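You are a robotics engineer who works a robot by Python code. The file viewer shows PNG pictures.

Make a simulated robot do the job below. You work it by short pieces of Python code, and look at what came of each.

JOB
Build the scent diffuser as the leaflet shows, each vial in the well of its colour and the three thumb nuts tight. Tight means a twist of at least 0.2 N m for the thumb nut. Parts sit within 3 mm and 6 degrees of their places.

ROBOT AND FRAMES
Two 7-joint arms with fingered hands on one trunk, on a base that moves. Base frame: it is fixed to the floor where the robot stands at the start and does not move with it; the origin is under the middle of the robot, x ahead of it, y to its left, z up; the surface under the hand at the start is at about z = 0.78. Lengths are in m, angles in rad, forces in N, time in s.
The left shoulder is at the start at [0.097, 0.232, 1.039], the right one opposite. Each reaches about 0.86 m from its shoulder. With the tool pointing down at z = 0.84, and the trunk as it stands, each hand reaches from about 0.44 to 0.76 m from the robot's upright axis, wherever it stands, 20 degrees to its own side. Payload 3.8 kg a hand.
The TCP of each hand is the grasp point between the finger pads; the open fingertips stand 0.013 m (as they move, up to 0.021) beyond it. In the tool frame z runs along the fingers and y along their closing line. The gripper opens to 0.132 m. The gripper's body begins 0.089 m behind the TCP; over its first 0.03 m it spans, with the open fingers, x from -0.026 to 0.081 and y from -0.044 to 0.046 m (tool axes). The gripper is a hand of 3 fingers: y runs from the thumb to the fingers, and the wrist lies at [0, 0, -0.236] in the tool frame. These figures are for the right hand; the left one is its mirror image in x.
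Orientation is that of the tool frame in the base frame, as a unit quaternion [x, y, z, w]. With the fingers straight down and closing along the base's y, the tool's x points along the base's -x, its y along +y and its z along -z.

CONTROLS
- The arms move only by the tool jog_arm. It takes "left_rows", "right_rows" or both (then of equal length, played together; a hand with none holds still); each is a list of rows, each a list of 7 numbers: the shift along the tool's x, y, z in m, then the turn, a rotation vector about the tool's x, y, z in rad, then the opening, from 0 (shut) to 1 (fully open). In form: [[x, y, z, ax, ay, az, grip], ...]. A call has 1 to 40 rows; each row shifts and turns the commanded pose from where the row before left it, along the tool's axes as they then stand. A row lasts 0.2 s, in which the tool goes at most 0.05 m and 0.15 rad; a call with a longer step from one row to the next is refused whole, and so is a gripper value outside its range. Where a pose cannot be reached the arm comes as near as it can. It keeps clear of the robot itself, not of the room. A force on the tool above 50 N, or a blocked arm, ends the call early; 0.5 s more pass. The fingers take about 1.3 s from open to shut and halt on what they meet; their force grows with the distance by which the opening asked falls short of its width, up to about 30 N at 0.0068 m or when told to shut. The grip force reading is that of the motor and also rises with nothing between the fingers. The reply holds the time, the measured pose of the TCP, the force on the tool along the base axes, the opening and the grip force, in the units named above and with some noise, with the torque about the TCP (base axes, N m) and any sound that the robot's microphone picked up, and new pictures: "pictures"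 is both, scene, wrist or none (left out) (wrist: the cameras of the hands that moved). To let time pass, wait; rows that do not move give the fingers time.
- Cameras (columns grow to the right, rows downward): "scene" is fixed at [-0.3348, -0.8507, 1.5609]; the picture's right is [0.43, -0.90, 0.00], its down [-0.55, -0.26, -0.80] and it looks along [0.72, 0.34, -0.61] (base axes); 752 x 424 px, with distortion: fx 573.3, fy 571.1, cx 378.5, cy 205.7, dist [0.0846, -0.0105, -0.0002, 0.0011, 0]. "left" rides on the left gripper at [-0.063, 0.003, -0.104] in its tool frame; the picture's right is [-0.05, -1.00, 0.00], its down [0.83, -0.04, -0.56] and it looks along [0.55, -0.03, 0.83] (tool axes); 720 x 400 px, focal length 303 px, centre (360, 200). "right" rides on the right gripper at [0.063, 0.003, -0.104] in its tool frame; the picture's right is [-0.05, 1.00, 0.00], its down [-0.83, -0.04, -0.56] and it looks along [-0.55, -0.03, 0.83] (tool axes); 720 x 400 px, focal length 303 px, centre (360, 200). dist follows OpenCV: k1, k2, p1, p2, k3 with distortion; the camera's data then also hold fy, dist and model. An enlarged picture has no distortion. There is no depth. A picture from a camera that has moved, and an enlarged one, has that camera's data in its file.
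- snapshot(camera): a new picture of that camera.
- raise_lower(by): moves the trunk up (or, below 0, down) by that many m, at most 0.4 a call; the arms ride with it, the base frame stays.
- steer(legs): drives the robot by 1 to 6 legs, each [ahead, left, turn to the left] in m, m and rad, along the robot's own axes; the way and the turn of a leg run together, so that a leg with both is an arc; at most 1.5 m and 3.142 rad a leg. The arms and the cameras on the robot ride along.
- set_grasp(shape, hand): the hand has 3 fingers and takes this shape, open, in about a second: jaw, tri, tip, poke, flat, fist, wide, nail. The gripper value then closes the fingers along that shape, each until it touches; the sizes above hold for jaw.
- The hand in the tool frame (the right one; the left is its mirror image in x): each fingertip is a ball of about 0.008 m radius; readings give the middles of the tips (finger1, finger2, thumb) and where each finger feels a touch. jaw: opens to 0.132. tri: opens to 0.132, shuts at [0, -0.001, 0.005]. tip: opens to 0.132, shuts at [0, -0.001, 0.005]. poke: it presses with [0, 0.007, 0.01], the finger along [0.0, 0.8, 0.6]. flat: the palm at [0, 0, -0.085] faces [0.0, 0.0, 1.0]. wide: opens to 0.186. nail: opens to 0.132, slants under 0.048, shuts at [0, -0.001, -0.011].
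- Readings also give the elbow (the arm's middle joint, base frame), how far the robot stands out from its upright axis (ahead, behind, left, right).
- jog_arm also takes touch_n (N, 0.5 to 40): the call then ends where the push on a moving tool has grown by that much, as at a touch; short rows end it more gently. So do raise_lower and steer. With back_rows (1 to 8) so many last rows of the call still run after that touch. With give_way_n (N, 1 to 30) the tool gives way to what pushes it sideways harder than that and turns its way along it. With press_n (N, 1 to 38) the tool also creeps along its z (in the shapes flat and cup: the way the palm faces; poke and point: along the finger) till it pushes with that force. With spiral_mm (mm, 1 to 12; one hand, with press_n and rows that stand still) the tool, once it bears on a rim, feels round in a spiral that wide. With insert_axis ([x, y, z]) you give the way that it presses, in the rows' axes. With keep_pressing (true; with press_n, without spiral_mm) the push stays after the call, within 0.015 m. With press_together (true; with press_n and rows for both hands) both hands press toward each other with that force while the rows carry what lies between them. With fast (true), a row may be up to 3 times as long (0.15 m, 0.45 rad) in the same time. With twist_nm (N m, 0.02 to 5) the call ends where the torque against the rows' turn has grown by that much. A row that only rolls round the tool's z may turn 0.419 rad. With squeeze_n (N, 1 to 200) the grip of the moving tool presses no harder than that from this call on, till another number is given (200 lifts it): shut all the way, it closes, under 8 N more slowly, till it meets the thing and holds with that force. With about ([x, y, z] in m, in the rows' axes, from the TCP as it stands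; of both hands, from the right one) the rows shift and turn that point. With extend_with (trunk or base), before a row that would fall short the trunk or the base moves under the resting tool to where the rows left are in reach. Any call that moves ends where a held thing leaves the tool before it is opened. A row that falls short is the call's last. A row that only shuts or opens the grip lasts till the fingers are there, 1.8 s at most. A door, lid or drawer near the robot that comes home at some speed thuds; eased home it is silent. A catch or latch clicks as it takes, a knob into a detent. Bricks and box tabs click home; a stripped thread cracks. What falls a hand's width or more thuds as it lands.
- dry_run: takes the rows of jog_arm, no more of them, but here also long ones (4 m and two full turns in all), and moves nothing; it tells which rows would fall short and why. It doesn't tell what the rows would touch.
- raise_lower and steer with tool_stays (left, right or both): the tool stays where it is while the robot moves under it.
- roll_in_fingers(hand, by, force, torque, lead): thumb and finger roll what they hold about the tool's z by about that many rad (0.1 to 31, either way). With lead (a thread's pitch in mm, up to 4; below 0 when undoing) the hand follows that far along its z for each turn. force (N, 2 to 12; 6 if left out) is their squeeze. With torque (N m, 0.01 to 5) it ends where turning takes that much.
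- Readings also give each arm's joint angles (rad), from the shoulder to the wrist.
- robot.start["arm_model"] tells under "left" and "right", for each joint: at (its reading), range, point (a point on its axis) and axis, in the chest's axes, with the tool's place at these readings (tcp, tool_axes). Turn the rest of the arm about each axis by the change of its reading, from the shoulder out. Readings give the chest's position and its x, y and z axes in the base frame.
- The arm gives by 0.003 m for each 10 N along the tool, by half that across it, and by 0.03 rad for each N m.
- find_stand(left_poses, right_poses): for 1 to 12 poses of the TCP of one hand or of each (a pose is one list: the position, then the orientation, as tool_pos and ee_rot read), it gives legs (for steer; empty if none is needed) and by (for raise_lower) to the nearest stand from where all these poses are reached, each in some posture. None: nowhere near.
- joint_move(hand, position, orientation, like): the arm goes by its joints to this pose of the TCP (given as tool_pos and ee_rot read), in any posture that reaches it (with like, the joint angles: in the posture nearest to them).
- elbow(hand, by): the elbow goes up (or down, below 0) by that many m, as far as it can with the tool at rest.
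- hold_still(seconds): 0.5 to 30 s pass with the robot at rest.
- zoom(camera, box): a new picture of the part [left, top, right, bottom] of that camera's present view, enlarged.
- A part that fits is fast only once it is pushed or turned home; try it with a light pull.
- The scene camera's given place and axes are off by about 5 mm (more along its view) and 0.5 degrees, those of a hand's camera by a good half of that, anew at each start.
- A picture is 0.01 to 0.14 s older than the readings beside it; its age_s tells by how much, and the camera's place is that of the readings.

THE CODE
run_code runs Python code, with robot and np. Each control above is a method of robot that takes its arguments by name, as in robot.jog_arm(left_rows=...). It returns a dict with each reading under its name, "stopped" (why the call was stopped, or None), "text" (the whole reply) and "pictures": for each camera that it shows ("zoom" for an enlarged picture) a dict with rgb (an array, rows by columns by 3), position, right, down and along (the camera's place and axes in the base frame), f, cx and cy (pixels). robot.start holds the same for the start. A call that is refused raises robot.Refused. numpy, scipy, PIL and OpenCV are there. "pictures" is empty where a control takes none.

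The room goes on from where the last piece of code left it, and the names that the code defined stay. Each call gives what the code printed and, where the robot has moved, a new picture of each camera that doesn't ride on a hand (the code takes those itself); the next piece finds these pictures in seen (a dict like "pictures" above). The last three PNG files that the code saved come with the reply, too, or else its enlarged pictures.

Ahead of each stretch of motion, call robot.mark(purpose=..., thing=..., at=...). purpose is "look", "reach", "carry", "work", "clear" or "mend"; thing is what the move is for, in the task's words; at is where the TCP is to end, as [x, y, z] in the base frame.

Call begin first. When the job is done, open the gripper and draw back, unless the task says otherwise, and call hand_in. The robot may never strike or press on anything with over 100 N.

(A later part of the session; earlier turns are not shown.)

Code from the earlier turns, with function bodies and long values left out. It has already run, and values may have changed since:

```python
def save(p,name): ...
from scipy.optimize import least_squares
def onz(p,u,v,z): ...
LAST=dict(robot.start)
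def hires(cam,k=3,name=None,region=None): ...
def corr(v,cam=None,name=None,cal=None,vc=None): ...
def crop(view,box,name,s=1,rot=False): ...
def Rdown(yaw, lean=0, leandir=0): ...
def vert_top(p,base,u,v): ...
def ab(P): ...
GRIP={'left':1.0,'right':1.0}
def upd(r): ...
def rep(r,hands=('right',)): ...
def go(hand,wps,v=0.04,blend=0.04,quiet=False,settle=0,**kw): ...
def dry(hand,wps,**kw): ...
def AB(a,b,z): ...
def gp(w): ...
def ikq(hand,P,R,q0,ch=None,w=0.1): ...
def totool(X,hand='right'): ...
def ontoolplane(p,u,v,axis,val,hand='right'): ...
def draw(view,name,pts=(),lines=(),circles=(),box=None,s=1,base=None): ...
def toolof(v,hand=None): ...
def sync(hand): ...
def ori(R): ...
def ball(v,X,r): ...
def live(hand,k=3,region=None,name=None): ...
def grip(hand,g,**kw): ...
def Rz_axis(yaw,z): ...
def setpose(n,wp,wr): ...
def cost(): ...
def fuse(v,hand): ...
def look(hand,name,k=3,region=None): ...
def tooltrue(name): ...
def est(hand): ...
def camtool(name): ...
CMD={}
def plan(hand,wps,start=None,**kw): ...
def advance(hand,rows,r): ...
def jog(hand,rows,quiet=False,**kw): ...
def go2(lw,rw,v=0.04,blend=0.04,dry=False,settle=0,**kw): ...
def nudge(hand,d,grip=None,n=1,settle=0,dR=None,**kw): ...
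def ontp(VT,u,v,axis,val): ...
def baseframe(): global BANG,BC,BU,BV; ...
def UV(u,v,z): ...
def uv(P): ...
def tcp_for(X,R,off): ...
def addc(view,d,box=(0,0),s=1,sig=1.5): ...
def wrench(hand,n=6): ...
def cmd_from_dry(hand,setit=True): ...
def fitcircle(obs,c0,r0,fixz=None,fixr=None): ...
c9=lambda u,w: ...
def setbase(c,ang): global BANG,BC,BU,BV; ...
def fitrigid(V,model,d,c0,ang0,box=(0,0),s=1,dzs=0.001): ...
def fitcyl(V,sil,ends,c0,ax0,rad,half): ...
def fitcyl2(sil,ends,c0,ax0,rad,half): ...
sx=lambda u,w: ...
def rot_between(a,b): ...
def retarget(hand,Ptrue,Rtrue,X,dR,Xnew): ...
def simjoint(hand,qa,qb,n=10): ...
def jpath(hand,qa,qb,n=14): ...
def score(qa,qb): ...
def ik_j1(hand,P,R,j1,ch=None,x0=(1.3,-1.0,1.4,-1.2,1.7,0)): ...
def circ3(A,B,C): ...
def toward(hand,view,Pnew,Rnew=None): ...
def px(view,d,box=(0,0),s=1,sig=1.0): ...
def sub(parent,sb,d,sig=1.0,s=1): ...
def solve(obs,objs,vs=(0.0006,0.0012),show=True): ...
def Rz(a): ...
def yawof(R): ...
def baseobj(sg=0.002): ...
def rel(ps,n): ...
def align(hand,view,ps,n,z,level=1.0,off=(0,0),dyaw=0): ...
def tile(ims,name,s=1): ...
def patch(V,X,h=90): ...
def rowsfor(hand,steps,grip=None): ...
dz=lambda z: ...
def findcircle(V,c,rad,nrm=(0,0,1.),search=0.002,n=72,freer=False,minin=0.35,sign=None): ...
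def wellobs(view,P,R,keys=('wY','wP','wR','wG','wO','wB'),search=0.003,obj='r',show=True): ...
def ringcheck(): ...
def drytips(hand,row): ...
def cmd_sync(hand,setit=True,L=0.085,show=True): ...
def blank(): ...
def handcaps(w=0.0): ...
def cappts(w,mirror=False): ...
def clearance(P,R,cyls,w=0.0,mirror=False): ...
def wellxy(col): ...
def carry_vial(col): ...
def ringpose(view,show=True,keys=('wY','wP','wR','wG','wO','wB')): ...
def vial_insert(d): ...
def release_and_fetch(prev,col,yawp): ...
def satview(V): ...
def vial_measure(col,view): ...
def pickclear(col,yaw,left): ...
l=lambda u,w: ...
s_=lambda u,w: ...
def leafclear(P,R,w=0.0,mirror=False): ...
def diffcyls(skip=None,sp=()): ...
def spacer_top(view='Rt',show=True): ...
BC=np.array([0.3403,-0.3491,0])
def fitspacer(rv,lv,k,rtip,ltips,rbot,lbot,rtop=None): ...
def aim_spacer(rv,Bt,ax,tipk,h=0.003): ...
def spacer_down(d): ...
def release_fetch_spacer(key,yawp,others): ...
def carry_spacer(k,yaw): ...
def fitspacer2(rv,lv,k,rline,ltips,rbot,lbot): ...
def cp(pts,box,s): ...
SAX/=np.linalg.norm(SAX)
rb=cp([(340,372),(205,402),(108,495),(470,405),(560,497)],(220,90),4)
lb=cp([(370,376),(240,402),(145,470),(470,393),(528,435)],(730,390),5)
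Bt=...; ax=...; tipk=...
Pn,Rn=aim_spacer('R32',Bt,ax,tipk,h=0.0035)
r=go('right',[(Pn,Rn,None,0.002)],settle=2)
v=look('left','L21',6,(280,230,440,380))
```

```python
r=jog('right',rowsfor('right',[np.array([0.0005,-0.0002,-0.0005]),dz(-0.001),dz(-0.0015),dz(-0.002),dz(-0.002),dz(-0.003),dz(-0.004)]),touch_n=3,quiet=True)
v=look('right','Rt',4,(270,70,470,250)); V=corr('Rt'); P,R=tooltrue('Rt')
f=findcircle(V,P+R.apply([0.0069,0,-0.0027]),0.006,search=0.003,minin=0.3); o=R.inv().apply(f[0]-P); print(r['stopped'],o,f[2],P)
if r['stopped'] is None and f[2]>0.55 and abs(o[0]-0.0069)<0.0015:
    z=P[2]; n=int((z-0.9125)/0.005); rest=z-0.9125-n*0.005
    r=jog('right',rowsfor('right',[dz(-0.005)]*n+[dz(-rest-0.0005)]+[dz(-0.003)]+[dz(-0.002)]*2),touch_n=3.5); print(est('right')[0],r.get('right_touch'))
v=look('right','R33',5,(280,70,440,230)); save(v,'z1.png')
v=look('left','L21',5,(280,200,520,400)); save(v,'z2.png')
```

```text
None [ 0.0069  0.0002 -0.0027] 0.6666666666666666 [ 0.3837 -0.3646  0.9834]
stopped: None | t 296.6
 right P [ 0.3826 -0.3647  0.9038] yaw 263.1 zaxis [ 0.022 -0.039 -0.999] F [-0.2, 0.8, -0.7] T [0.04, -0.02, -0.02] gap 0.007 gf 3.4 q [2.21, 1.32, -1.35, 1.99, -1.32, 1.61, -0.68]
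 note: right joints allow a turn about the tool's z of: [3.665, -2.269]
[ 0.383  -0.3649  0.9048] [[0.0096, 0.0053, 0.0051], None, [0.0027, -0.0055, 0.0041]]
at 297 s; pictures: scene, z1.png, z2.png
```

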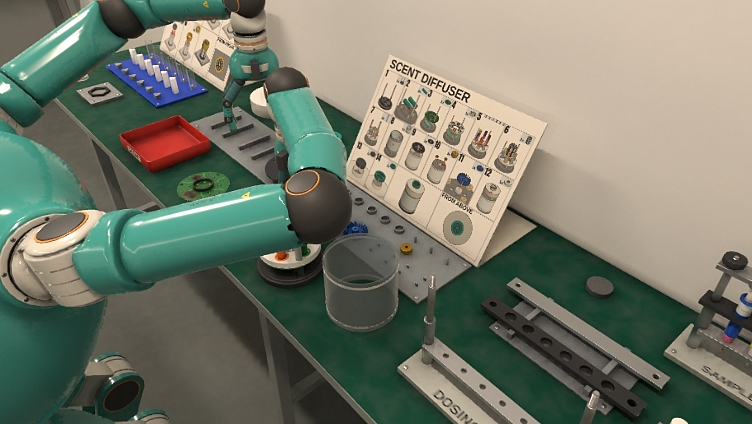

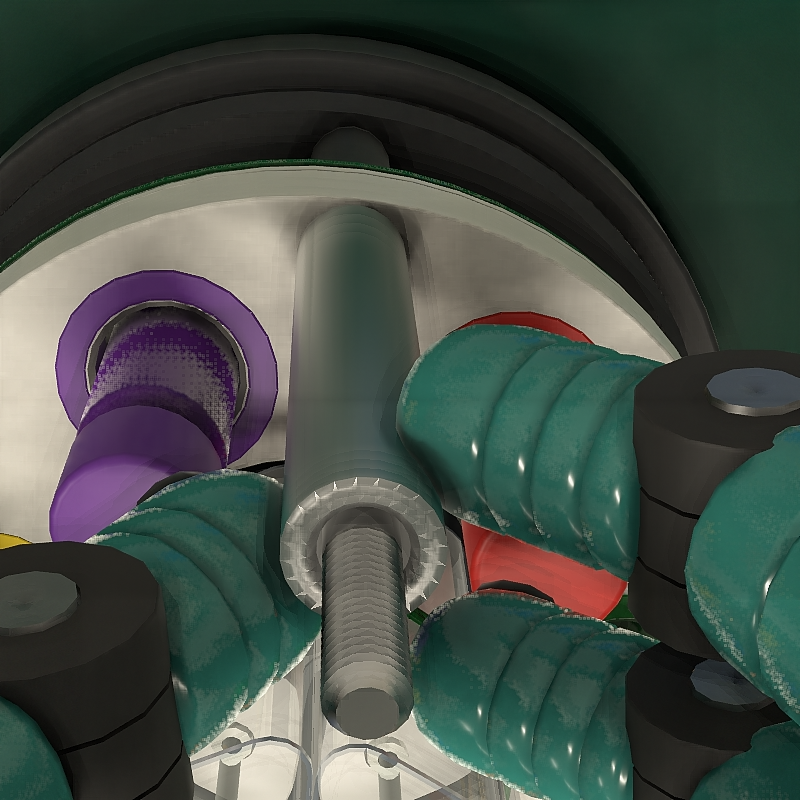

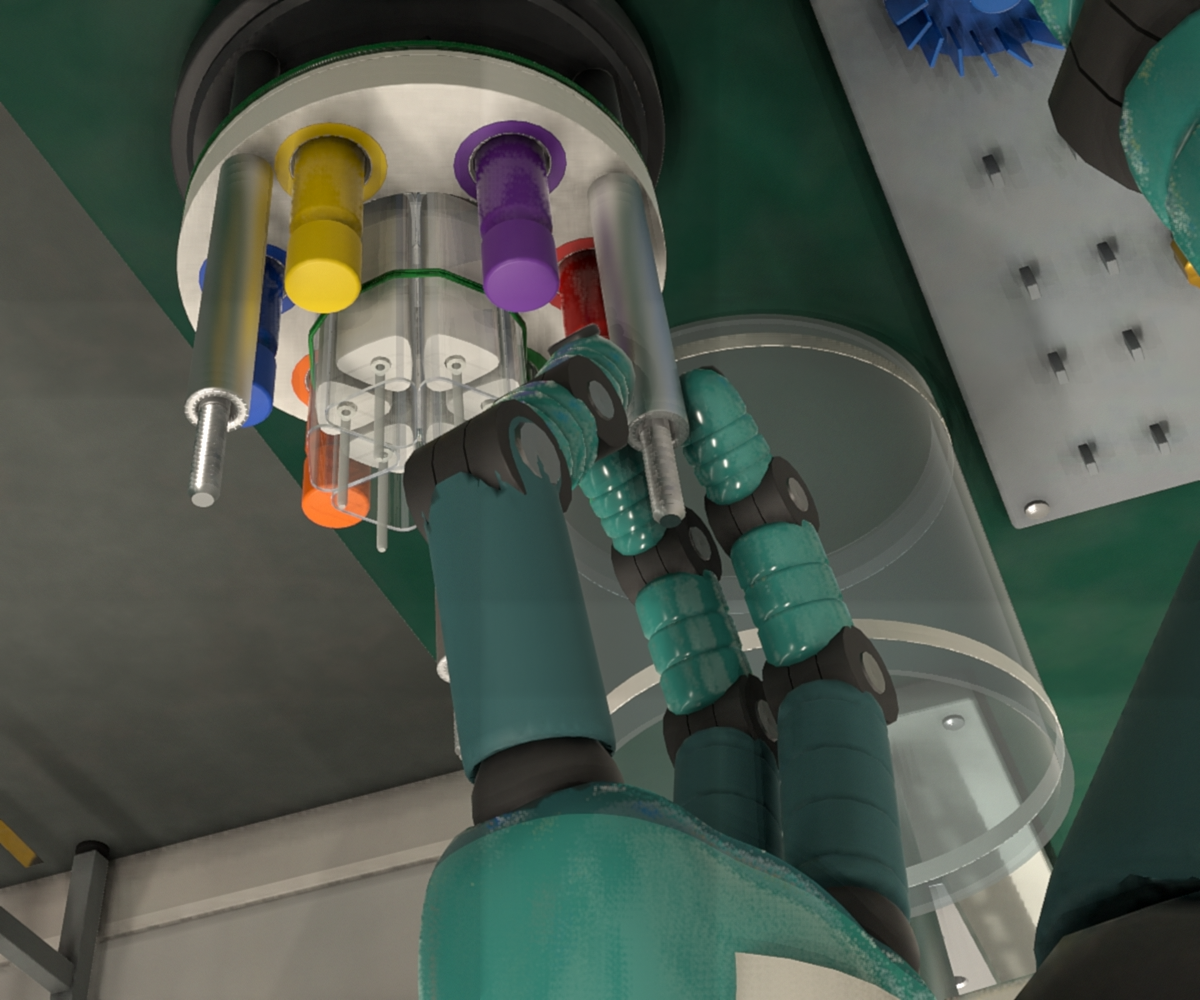

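```python
v,_=hires('scene',6,'S7',(345,115,545,255)); save(v,'z1.png')
v,_=hires('scene',6,'S8',(245,205,415,345)); save(v,'z2.png')
```

```text
at 297 s; pictures: z1.png, z2.png
```

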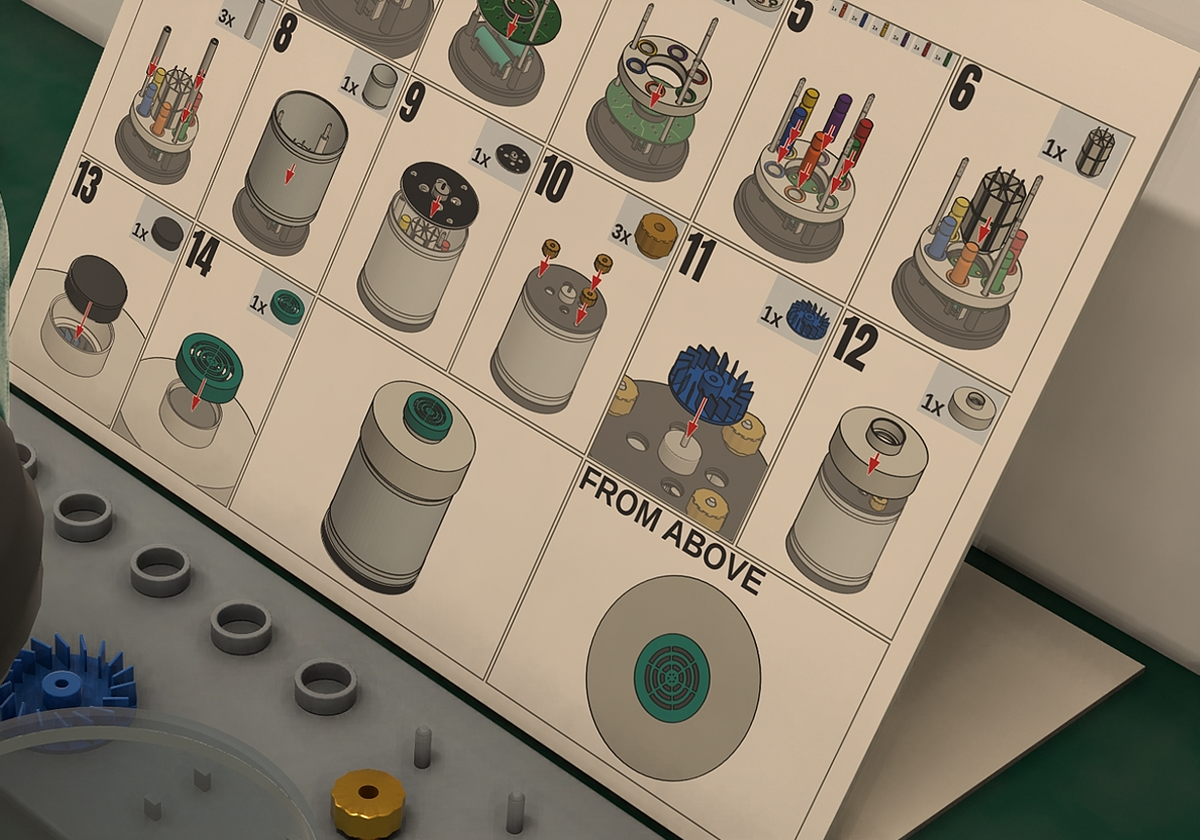

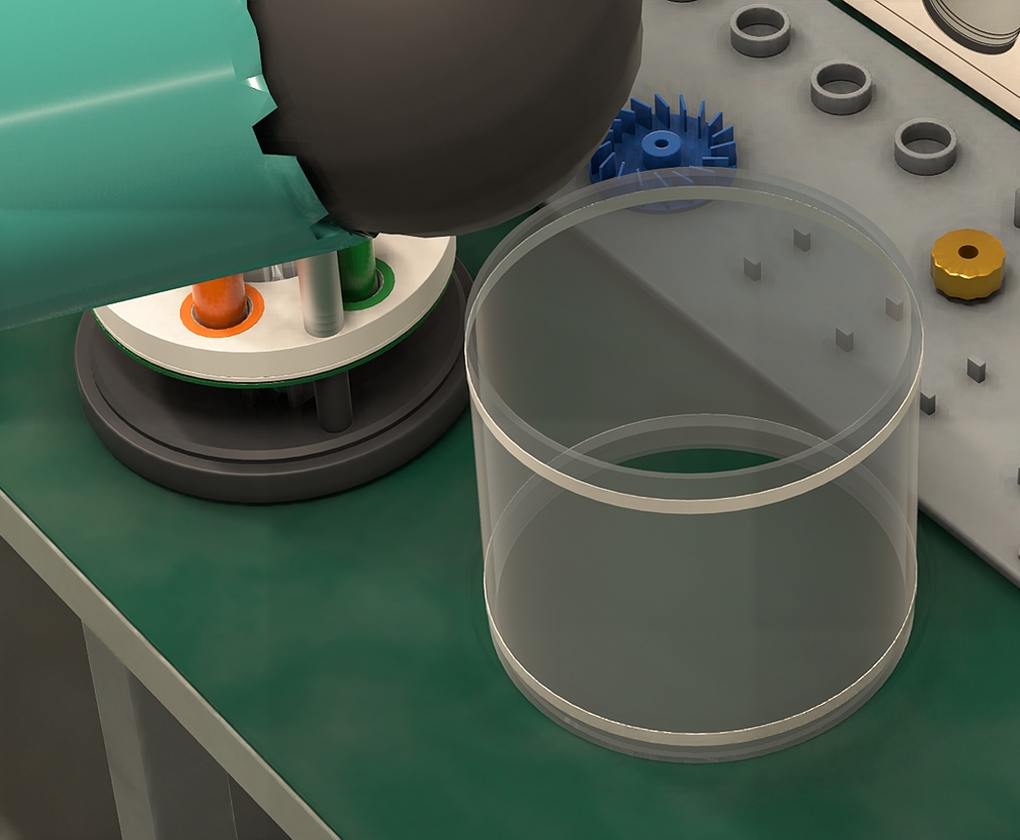

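```python
crop('S8',(450,150,940,530),'z1.png',3); crop('S8',(470,400,940,780),'z2.png',3); crop('L21',(620,290,1100,940),'z3.png',2)
```

```text
at 297 s; pictures: z1.png, z2.png, z3.png
```

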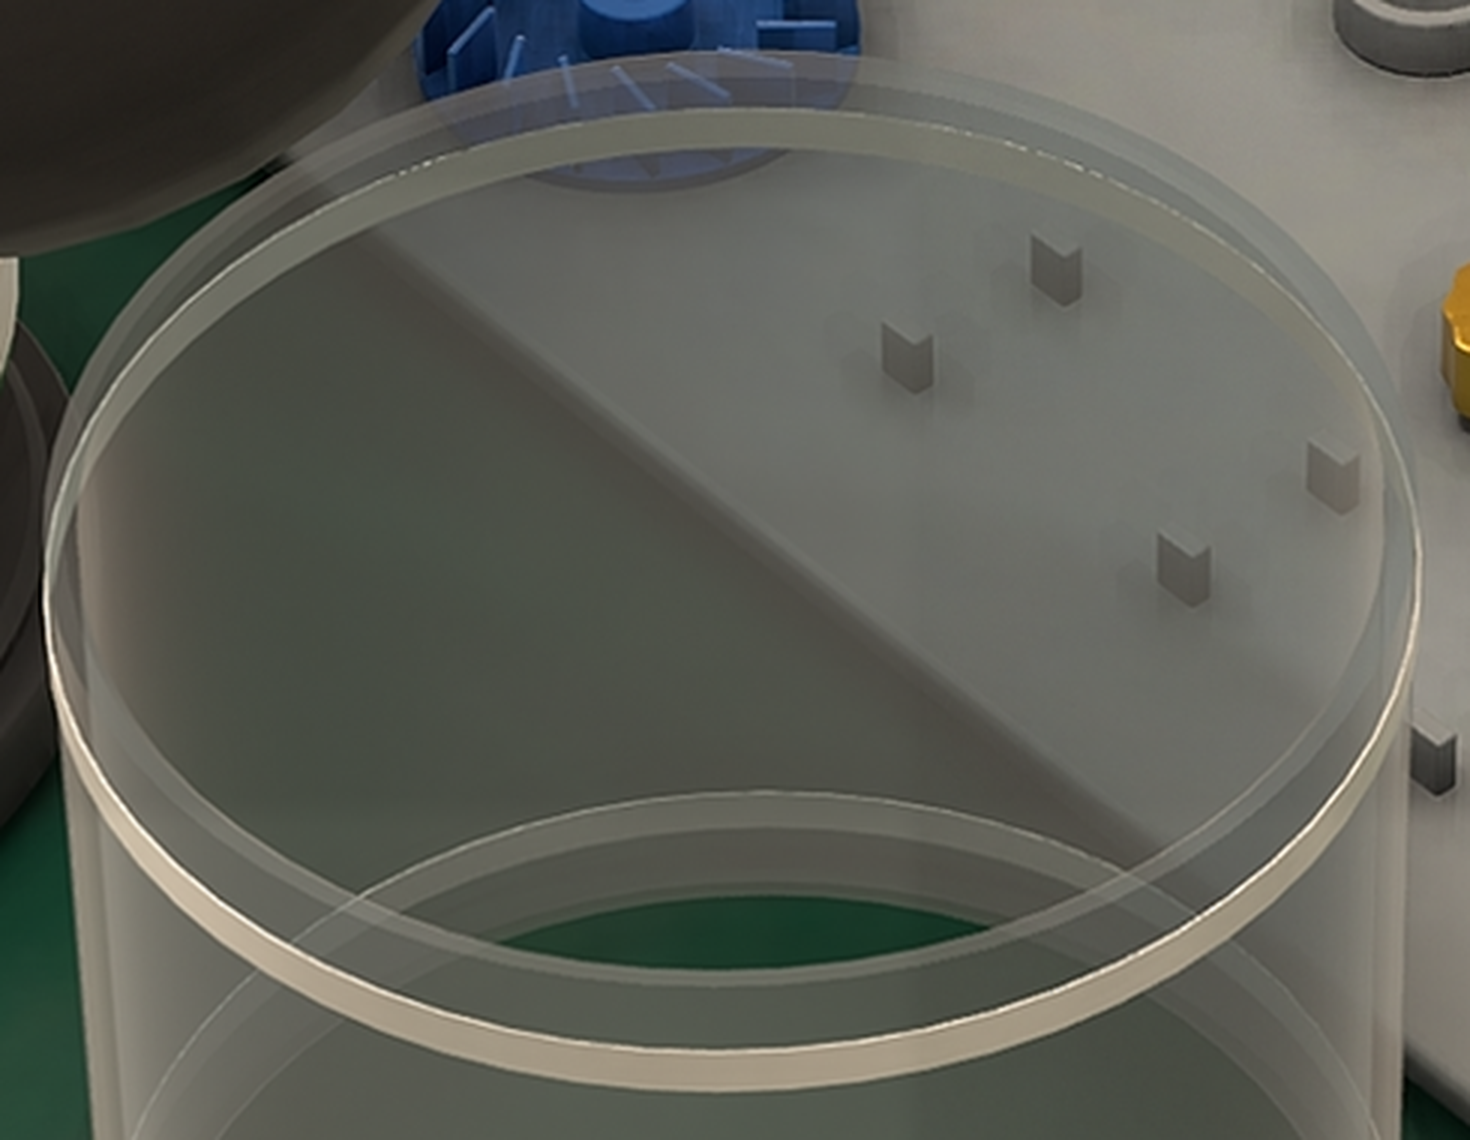

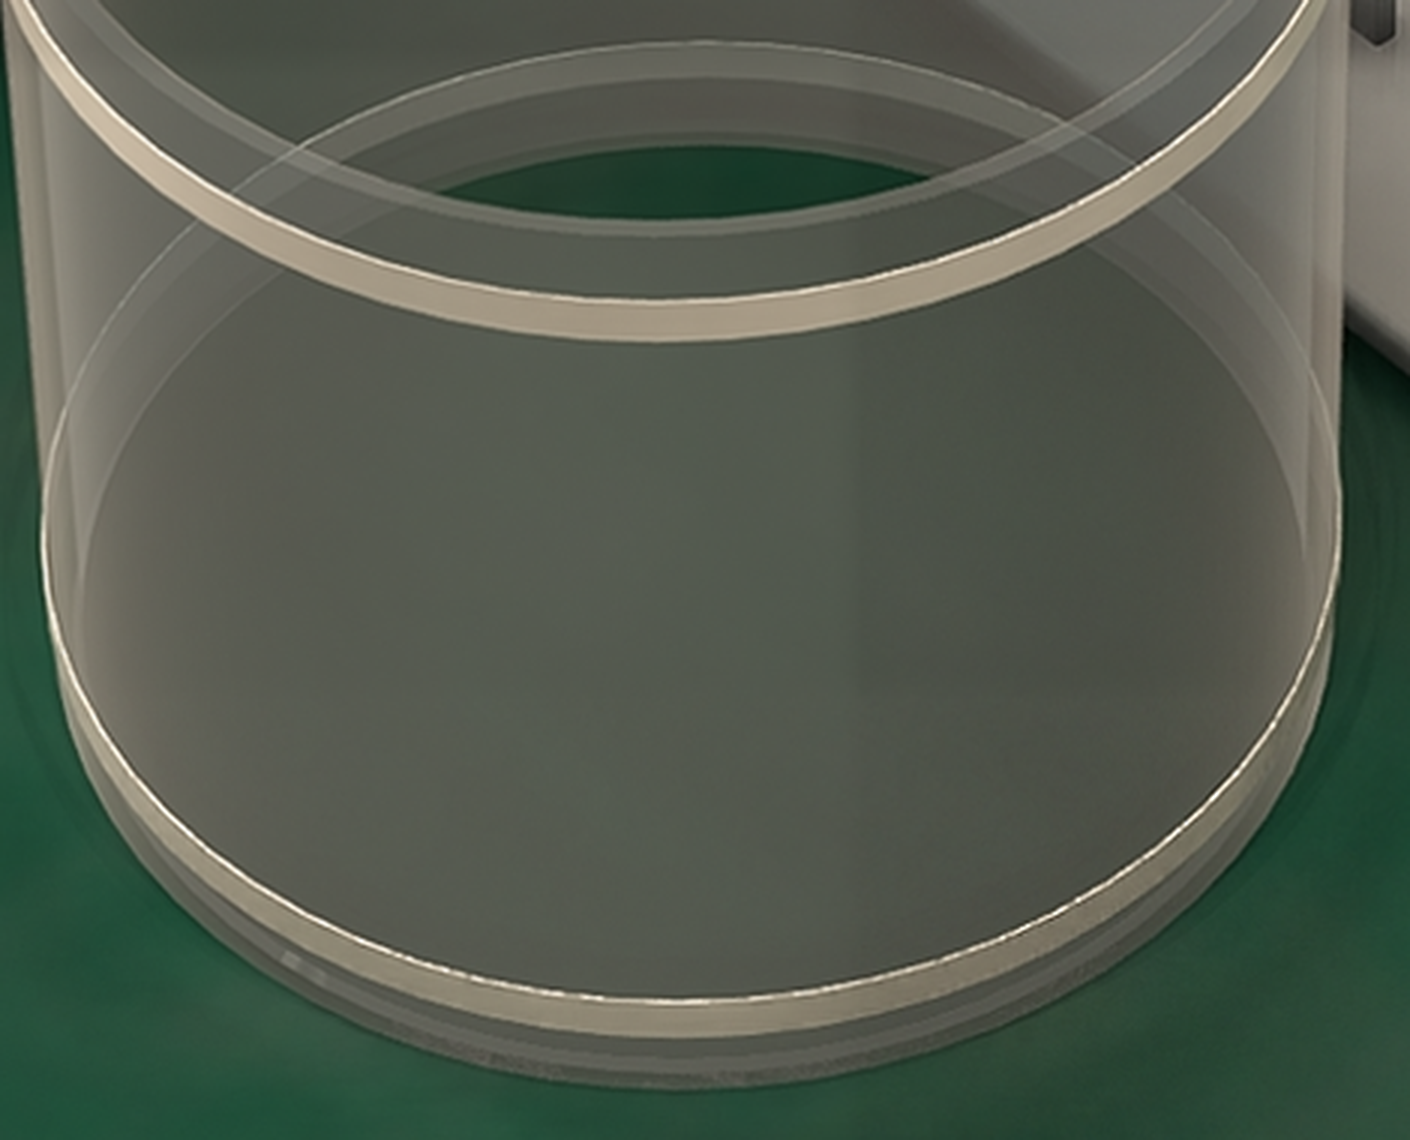

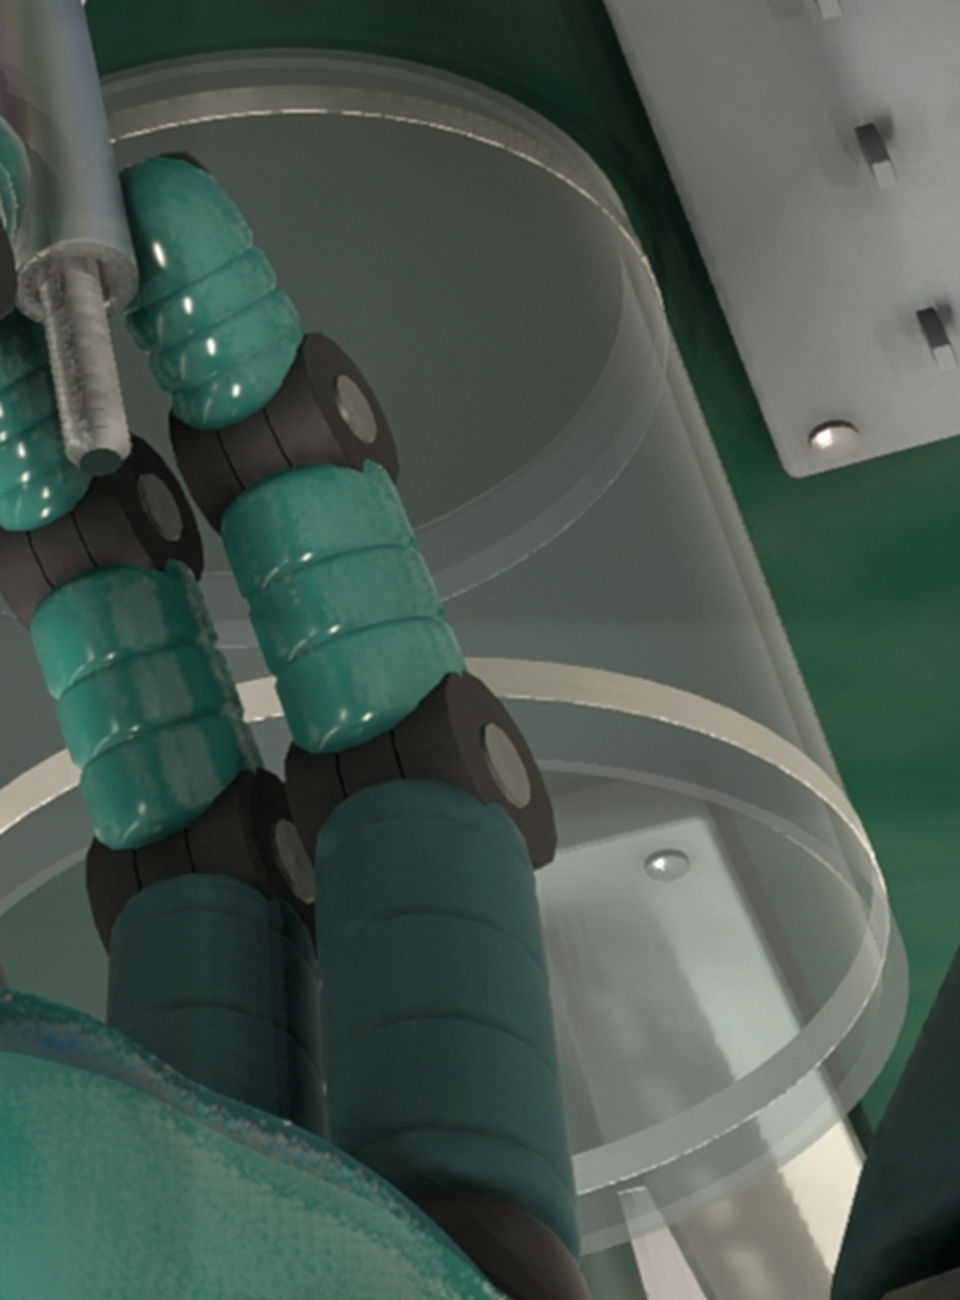

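```python
VS8,VL=corr('S8'),corr('L21')
E={'top':[(VS8,p) for p in cp([(750,50),(1150,132),(720,988),(400,935),(1100,900)],(450,150),3)]+[(VL,p) for p in cp([(908,990),(850,1110),(640,1240)],(620,290),2)],
   'ub':[(VS8,p) for p in cp([(750,107),(410,172),(1100,168),(1350,375),(130,390),(720,1049),(300,948),(1180,930),(100,762),(1370,730),(45,590),(1421,570)],(450,150),3)]+[(VL,p) for p in cp([(520,697),(750,755),(850,840),(885,930),(800,1080),(620,1185)],(620,290),2)],
   'lb':[(VS8,p) for p in cp([(690,1001),(300,906),(1100,892),(100,712),(1300,672),(710,41),(400,95),(1000,95)],(470,400),3)]+[(VL,p) for p in cp([(300,112),(520,158),(620,232),(130,136),(560,530),(650,400)],(620,290),2)],
   'bot':[(VS8,p) for p in cp([(690,1091),(300,1003),(1100,985)],(470,400),3)]+[(VL,p) for p in cp([(290,47),(500,93),(130,68)],(620,290),2)]}
def res(x):
    out=[]
    for k,z,rad in (('top',x[3],x[2]),('ub',x[4],x[6]),('lb',x[5],x[6]),('bot',0.78,x[2])):
        for V,p in E[k]: out.append(1000*(np.linalg.norm(onz(V,*p,z)[:2]-x[:2])-rad))
    return out
s=least_squares(res,[0.3055,-0.5195,0.065,0.8925,0.885,0.79,0.065],x_scale=1e-3,loss='soft_l1',f_scale=0.5); print(s.x.round(4)); print(s.fun.round(1)); SH=s.x.copy()
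# inner radius from the rim's inner edge
for p in cp([(720,969),(400,915),(1100,882)],(450,150),3): print(np.linalg.norm(onz(VS8,*p,SH[3])[:2]-SH[:2]))
# the base: outer edge, step
draw('S8','z1.png',circles=[(np.array([*BC[:2],0.78]),0.067),(np.array([*BC[:2],0.7925]),0.066),(np.array([*BC[:2],0.7975]),0.060),(np.array([*BC[:2],0.8404]),0.059)],box=(60,220,490,520),s=3)
crop('S8',(60,220,490,520),'z2.png',3)
```

```text
[ 0.3054 -0.5188  0.0651  0.8958  0.888   0.7927  0.0648]
[-0.3  0.9 -0.1 -0.4 -0.8 -0.6 -0.7 -0.1  0.4 -0.3  1.3 -0.2 -1.7  0.1 -0.3  0.7 -0.5  0.   0.1  0.8  0.6 -0.3 -1.2 -0.5 -0.5  0.6  0.3 -0.4  1.
 -0.8  0.4  0.5  0.7  0.4  0.2 -0.4 -0.4  0.3 -0.4 -1.2  0.3  0.6  1.3  0.4 -0.2  0.3]
0.06264243600690762
0.06255707418197903
0.0624236234706179
at 297 s; pictures: z1.png, z2.png
```

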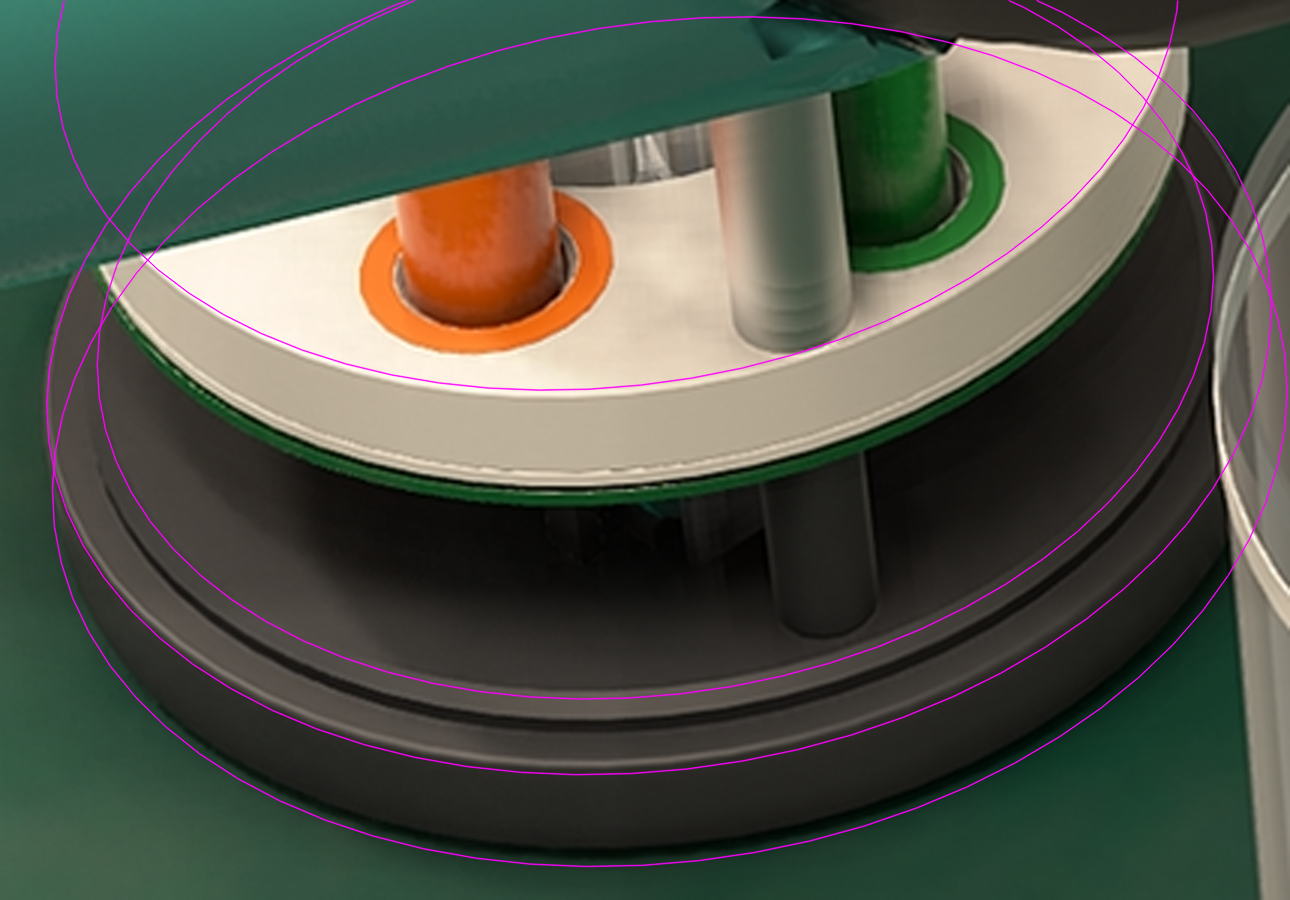

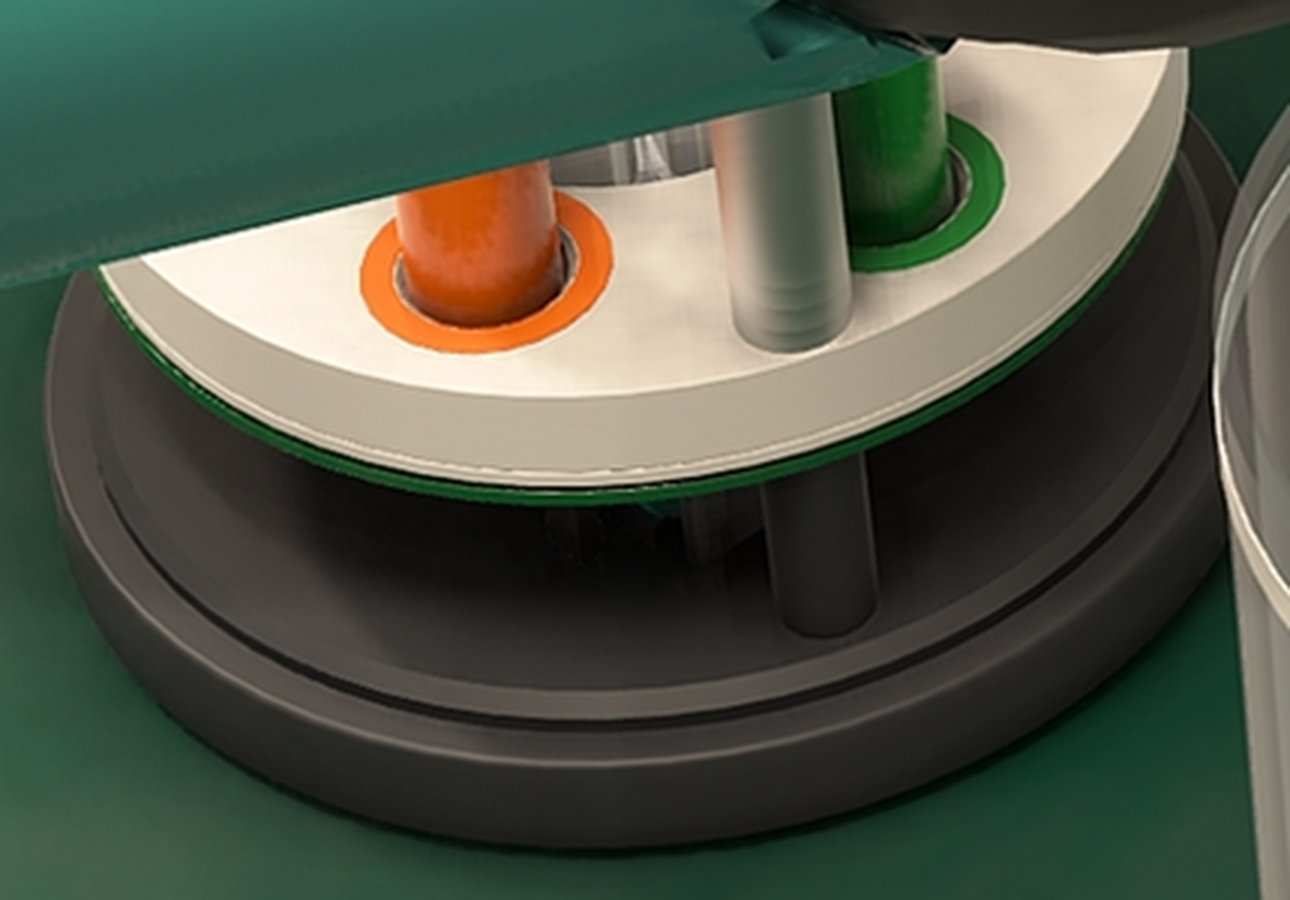

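```python
SC=np.array([SH[0],SH[1],0.8955])
print(robot.start['arm_model']['right'])
cmd_sync('right'); Pc,Rc=CMD['right']
for yaw in (185,):
    Rg=Rdown(yaw)
    dry('right',[(np.array([Pc[0],Pc[1],0.975]),None,None),(SC+[0,0,0.06],Rg,None),(SC,None,None),(SC+[0,0,0.17],None,None),(np.array([BC[0],BC[1],1.065]),None,None)],v=0.05)
    for P in (SC+[0,0,0.17],np.array([BC[0],BC[1],1.065])):
        print(np.round(ikq('right',P,Rg,LAST['right_joint angles'])[0],2))
```

```text
{'at': [0.9526, 2.48483, -0.41137, 1.91847, -0.76288, 1.42297, 1.75458], 'range': [[-1.15192, 2.96706], [-0.40143, 2.56563], [-2.56563, 2.56563], [0.03491, 2.51327], [-2.86234, 2.86234], [-2.00713, 2.00713], [-3.00197, 3.00197]], 'point': [[0.02, -0.1739, 0.0], [0.0366, -0.2404, 0.0082], [-0.0088, -0.3064, 0.0624], [-0.0912, -0.4619, 0.2067], [-0.0096, -0.4643, 0.2639], [0.1746, -0.4278, 0.3396], [0.2028, -0.4278, 0.2924]], 'axis': [[0.0, -0.9553, 0.2955], [-0.5796, -0.2408, -0.7785], [-0.4696, -0.6821, 0.5606], [-0.3788, 0.7291, 0.57], [0.9098, 0.1804, 0.3738], [-0.1565, 0.9832, -0.0937], [0.5142, 0.0001, -0.8576]], 'slides': [False, False, False, False, False, False, False], 'tcp': [0.2961, -0.4277, 0.1369], 'tool_axes': [[-0.8576, 0.0004, -0.5142], [0.0003, 1.0, 0.0003], [0.5142, 0.0001, -0.8576]]}
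cmd [ 0.3839 -0.3638  0.9048] yaw 262.94 z [ 0.0191 -0.0408 -0.999 ] n 13 res 0.22 | was [ 0.3838 -0.3647  0.9054] yaw 262.97 z [ 0.0184 -0.0396 -0.999 ]
22 every row is in reach
right fingertips at the last pose, as now bent (base frame): [[0.33, -0.362, 1.059], [0.329, -0.338, 1.061], [0.352, -0.348, 1.061]]
[ 2.54  1.62 -1.42  1.62 -1.16  2.01  0.14]
[ 2.63  1.35 -1.41  1.83 -0.97  1.85  0.64]
at 297 s; pictures: scene
```

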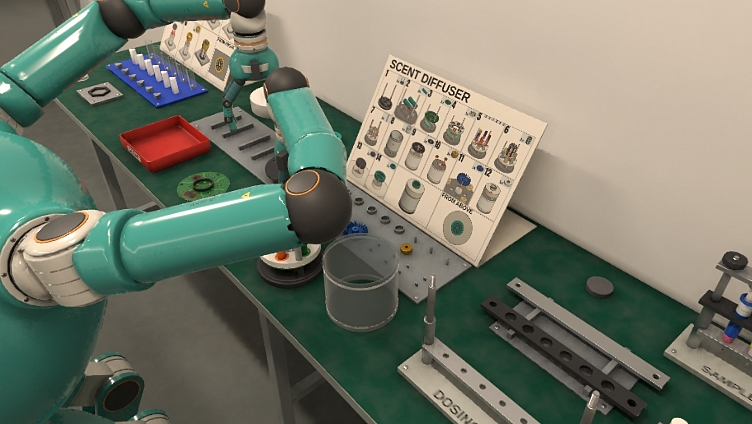

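```python
robot.mark(purpose='clear',thing='spacer tube',at=[float(Pc[0]),float(Pc[1]),0.965])
jog('right',[[0]*6+[gp(.018)]],quiet=True)
Rg=Rdown(185)
robot.mark(purpose='reach',thing='clear shell',at=SC.tolist())
r=go('right',[(Pc+[0,0,0.015],None,None,0.012),(np.array([Pc[0],Pc[1],0.975]),None,None),(np.array([SC[0]+0.01,SC[1]+0.02,0.975]),Rg,0.95),(SC+[0,0,0.045],None,1.0,0.02)],blend=[0,0.015,0.03],settle=1)
r=upd(robot.set_grasp(shape='wide',hand='right')); print(r['right_fingertips'],r['right_finger_gap']); GRIP['right']=1.0
v=look('right','R34',2); save(v,'z1.png')
v=look('left','L22',5,(280,200,560,400)); save(v,'z2.png')
```

```text
stopped: None | t 301.7
 right P [ 0.3071 -0.5198  0.9408] yaw 185.3 zaxis [ 0.003 -0.003 -1.   ] F [-0.2, 0.0, -0.8] T [-0.04, -0.01, 0.0] gap 0.1319 gf 0.0 q [2.23, 1.74, -1.4, 1.88, -1.24, 1.7, 0.17]
 note: right joints allow a turn about the tool's z of: [2.793, -3.142]
[[0.0123, 0.1018, -0.012], [-0.0119, 0.1017, -0.0112], [-0.0001, -0.1009, -0.0148]] 0.1853
at 303 s; pictures: scene, z1.png, z2.png
```

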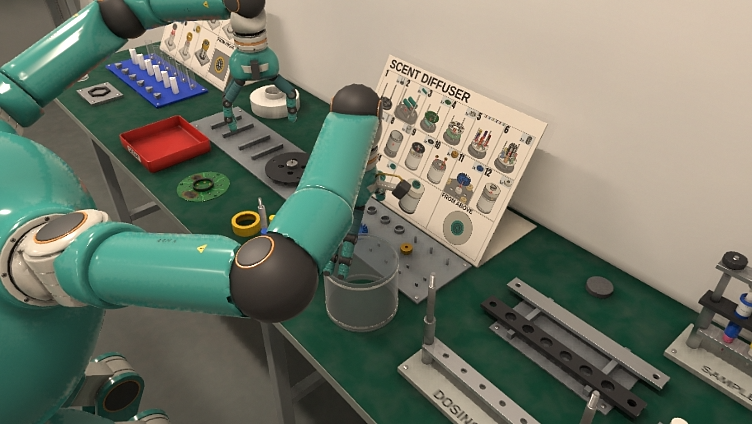

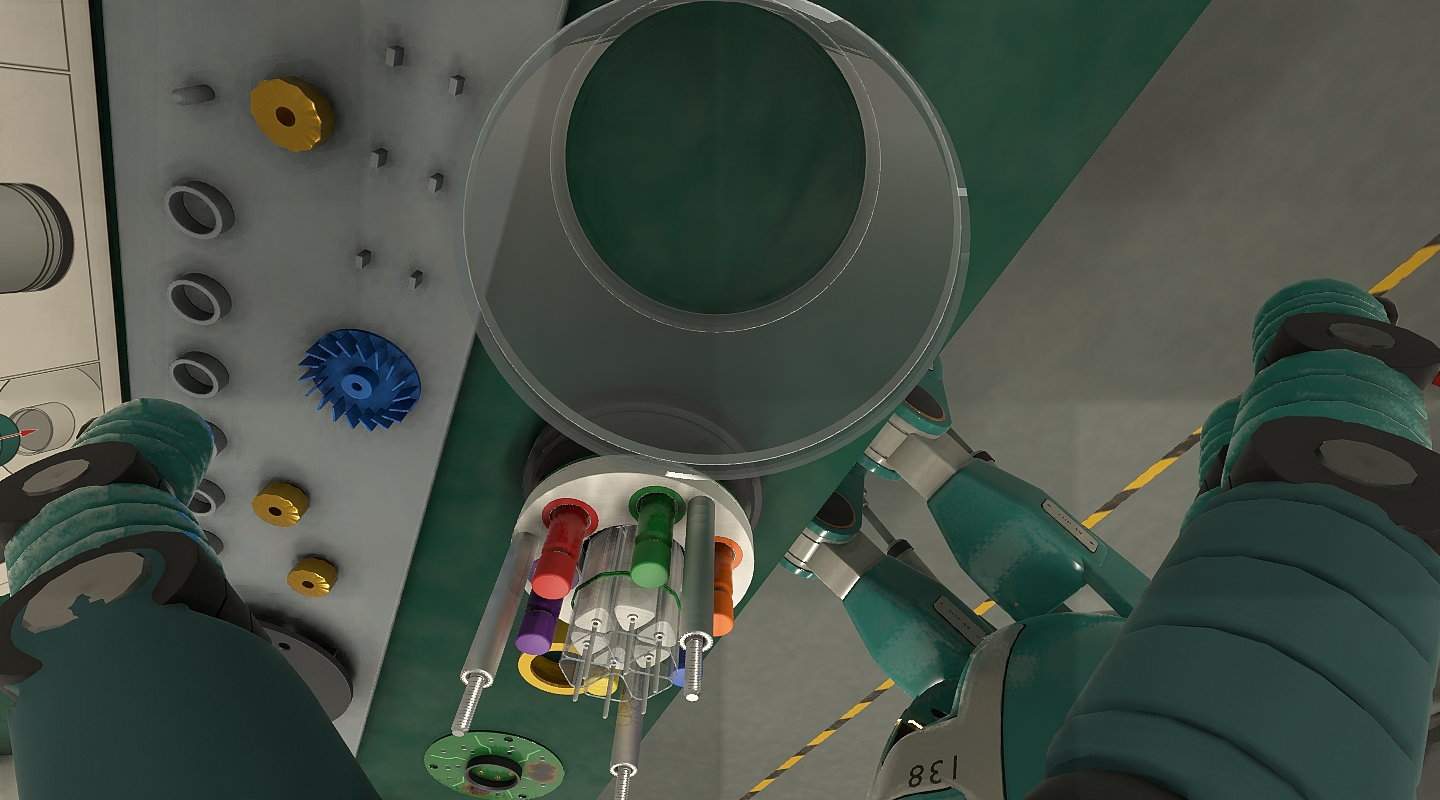

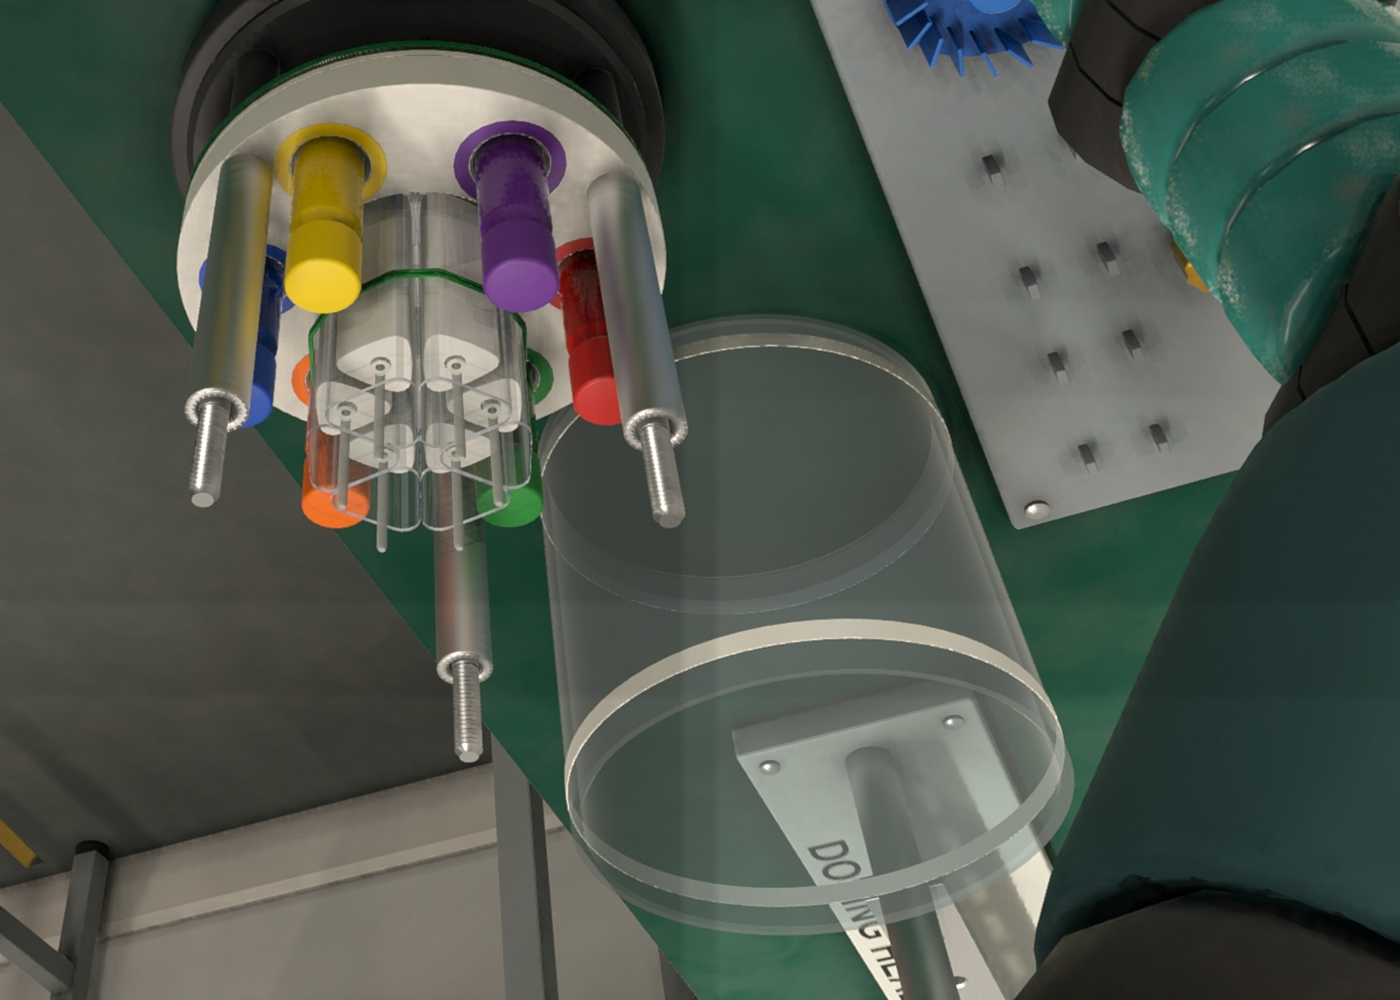

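```python
V=corr('R34'); P,R=tooltrue('R34')
f=findcircle(V,np.array([SH[0],SH[1],SH[4]]),0.065,search=0.002,minin=0.3); print(f); f2=findcircle(V,np.array([SH[0],SH[1],0.78]),0.0625,search=0.002,minin=0.3); print(f2); print(P,CMD['right'][0])
r=go('right',[(np.array([SC[0],SC[1],0.915]),None,0.81,0.012)],settle=0); print(r['right_fingertips'])
v=look('right','R35',2); save(v,'z1.png')
```

```text
(array([ 0.306 , -0.5195,  0.888 ]), 0.065, np.float64(0.5416666666666666))
(array([ 0.3061, -0.5193,  0.78  ]), 0.0625, np.float64(0.75))
[ 0.3064 -0.5194  0.942 ] [ 0.3054 -0.5188  0.9405]
stopped: None | t 303.7
 right P [ 0.3043 -0.5194  0.9155] yaw 185.3 zaxis [ 0.003 -0.003 -1.   ] F [0.8, 0.3, 0.1] T [0.0, -0.02, -0.02] gap 0.1565 gf 1.1 q [2.18, 1.75, -1.42, 1.91, -1.27, 1.64, 0.17]
 note: right joints allow a turn about the tool's z of: [2.793, -3.142]
[[0.012, 0.0864, -0.0034], [-0.012, 0.0857, -0.0019], [-0.0002, -0.0871, -0.0031]]
at 304 s; pictures: scene, z1.png
```

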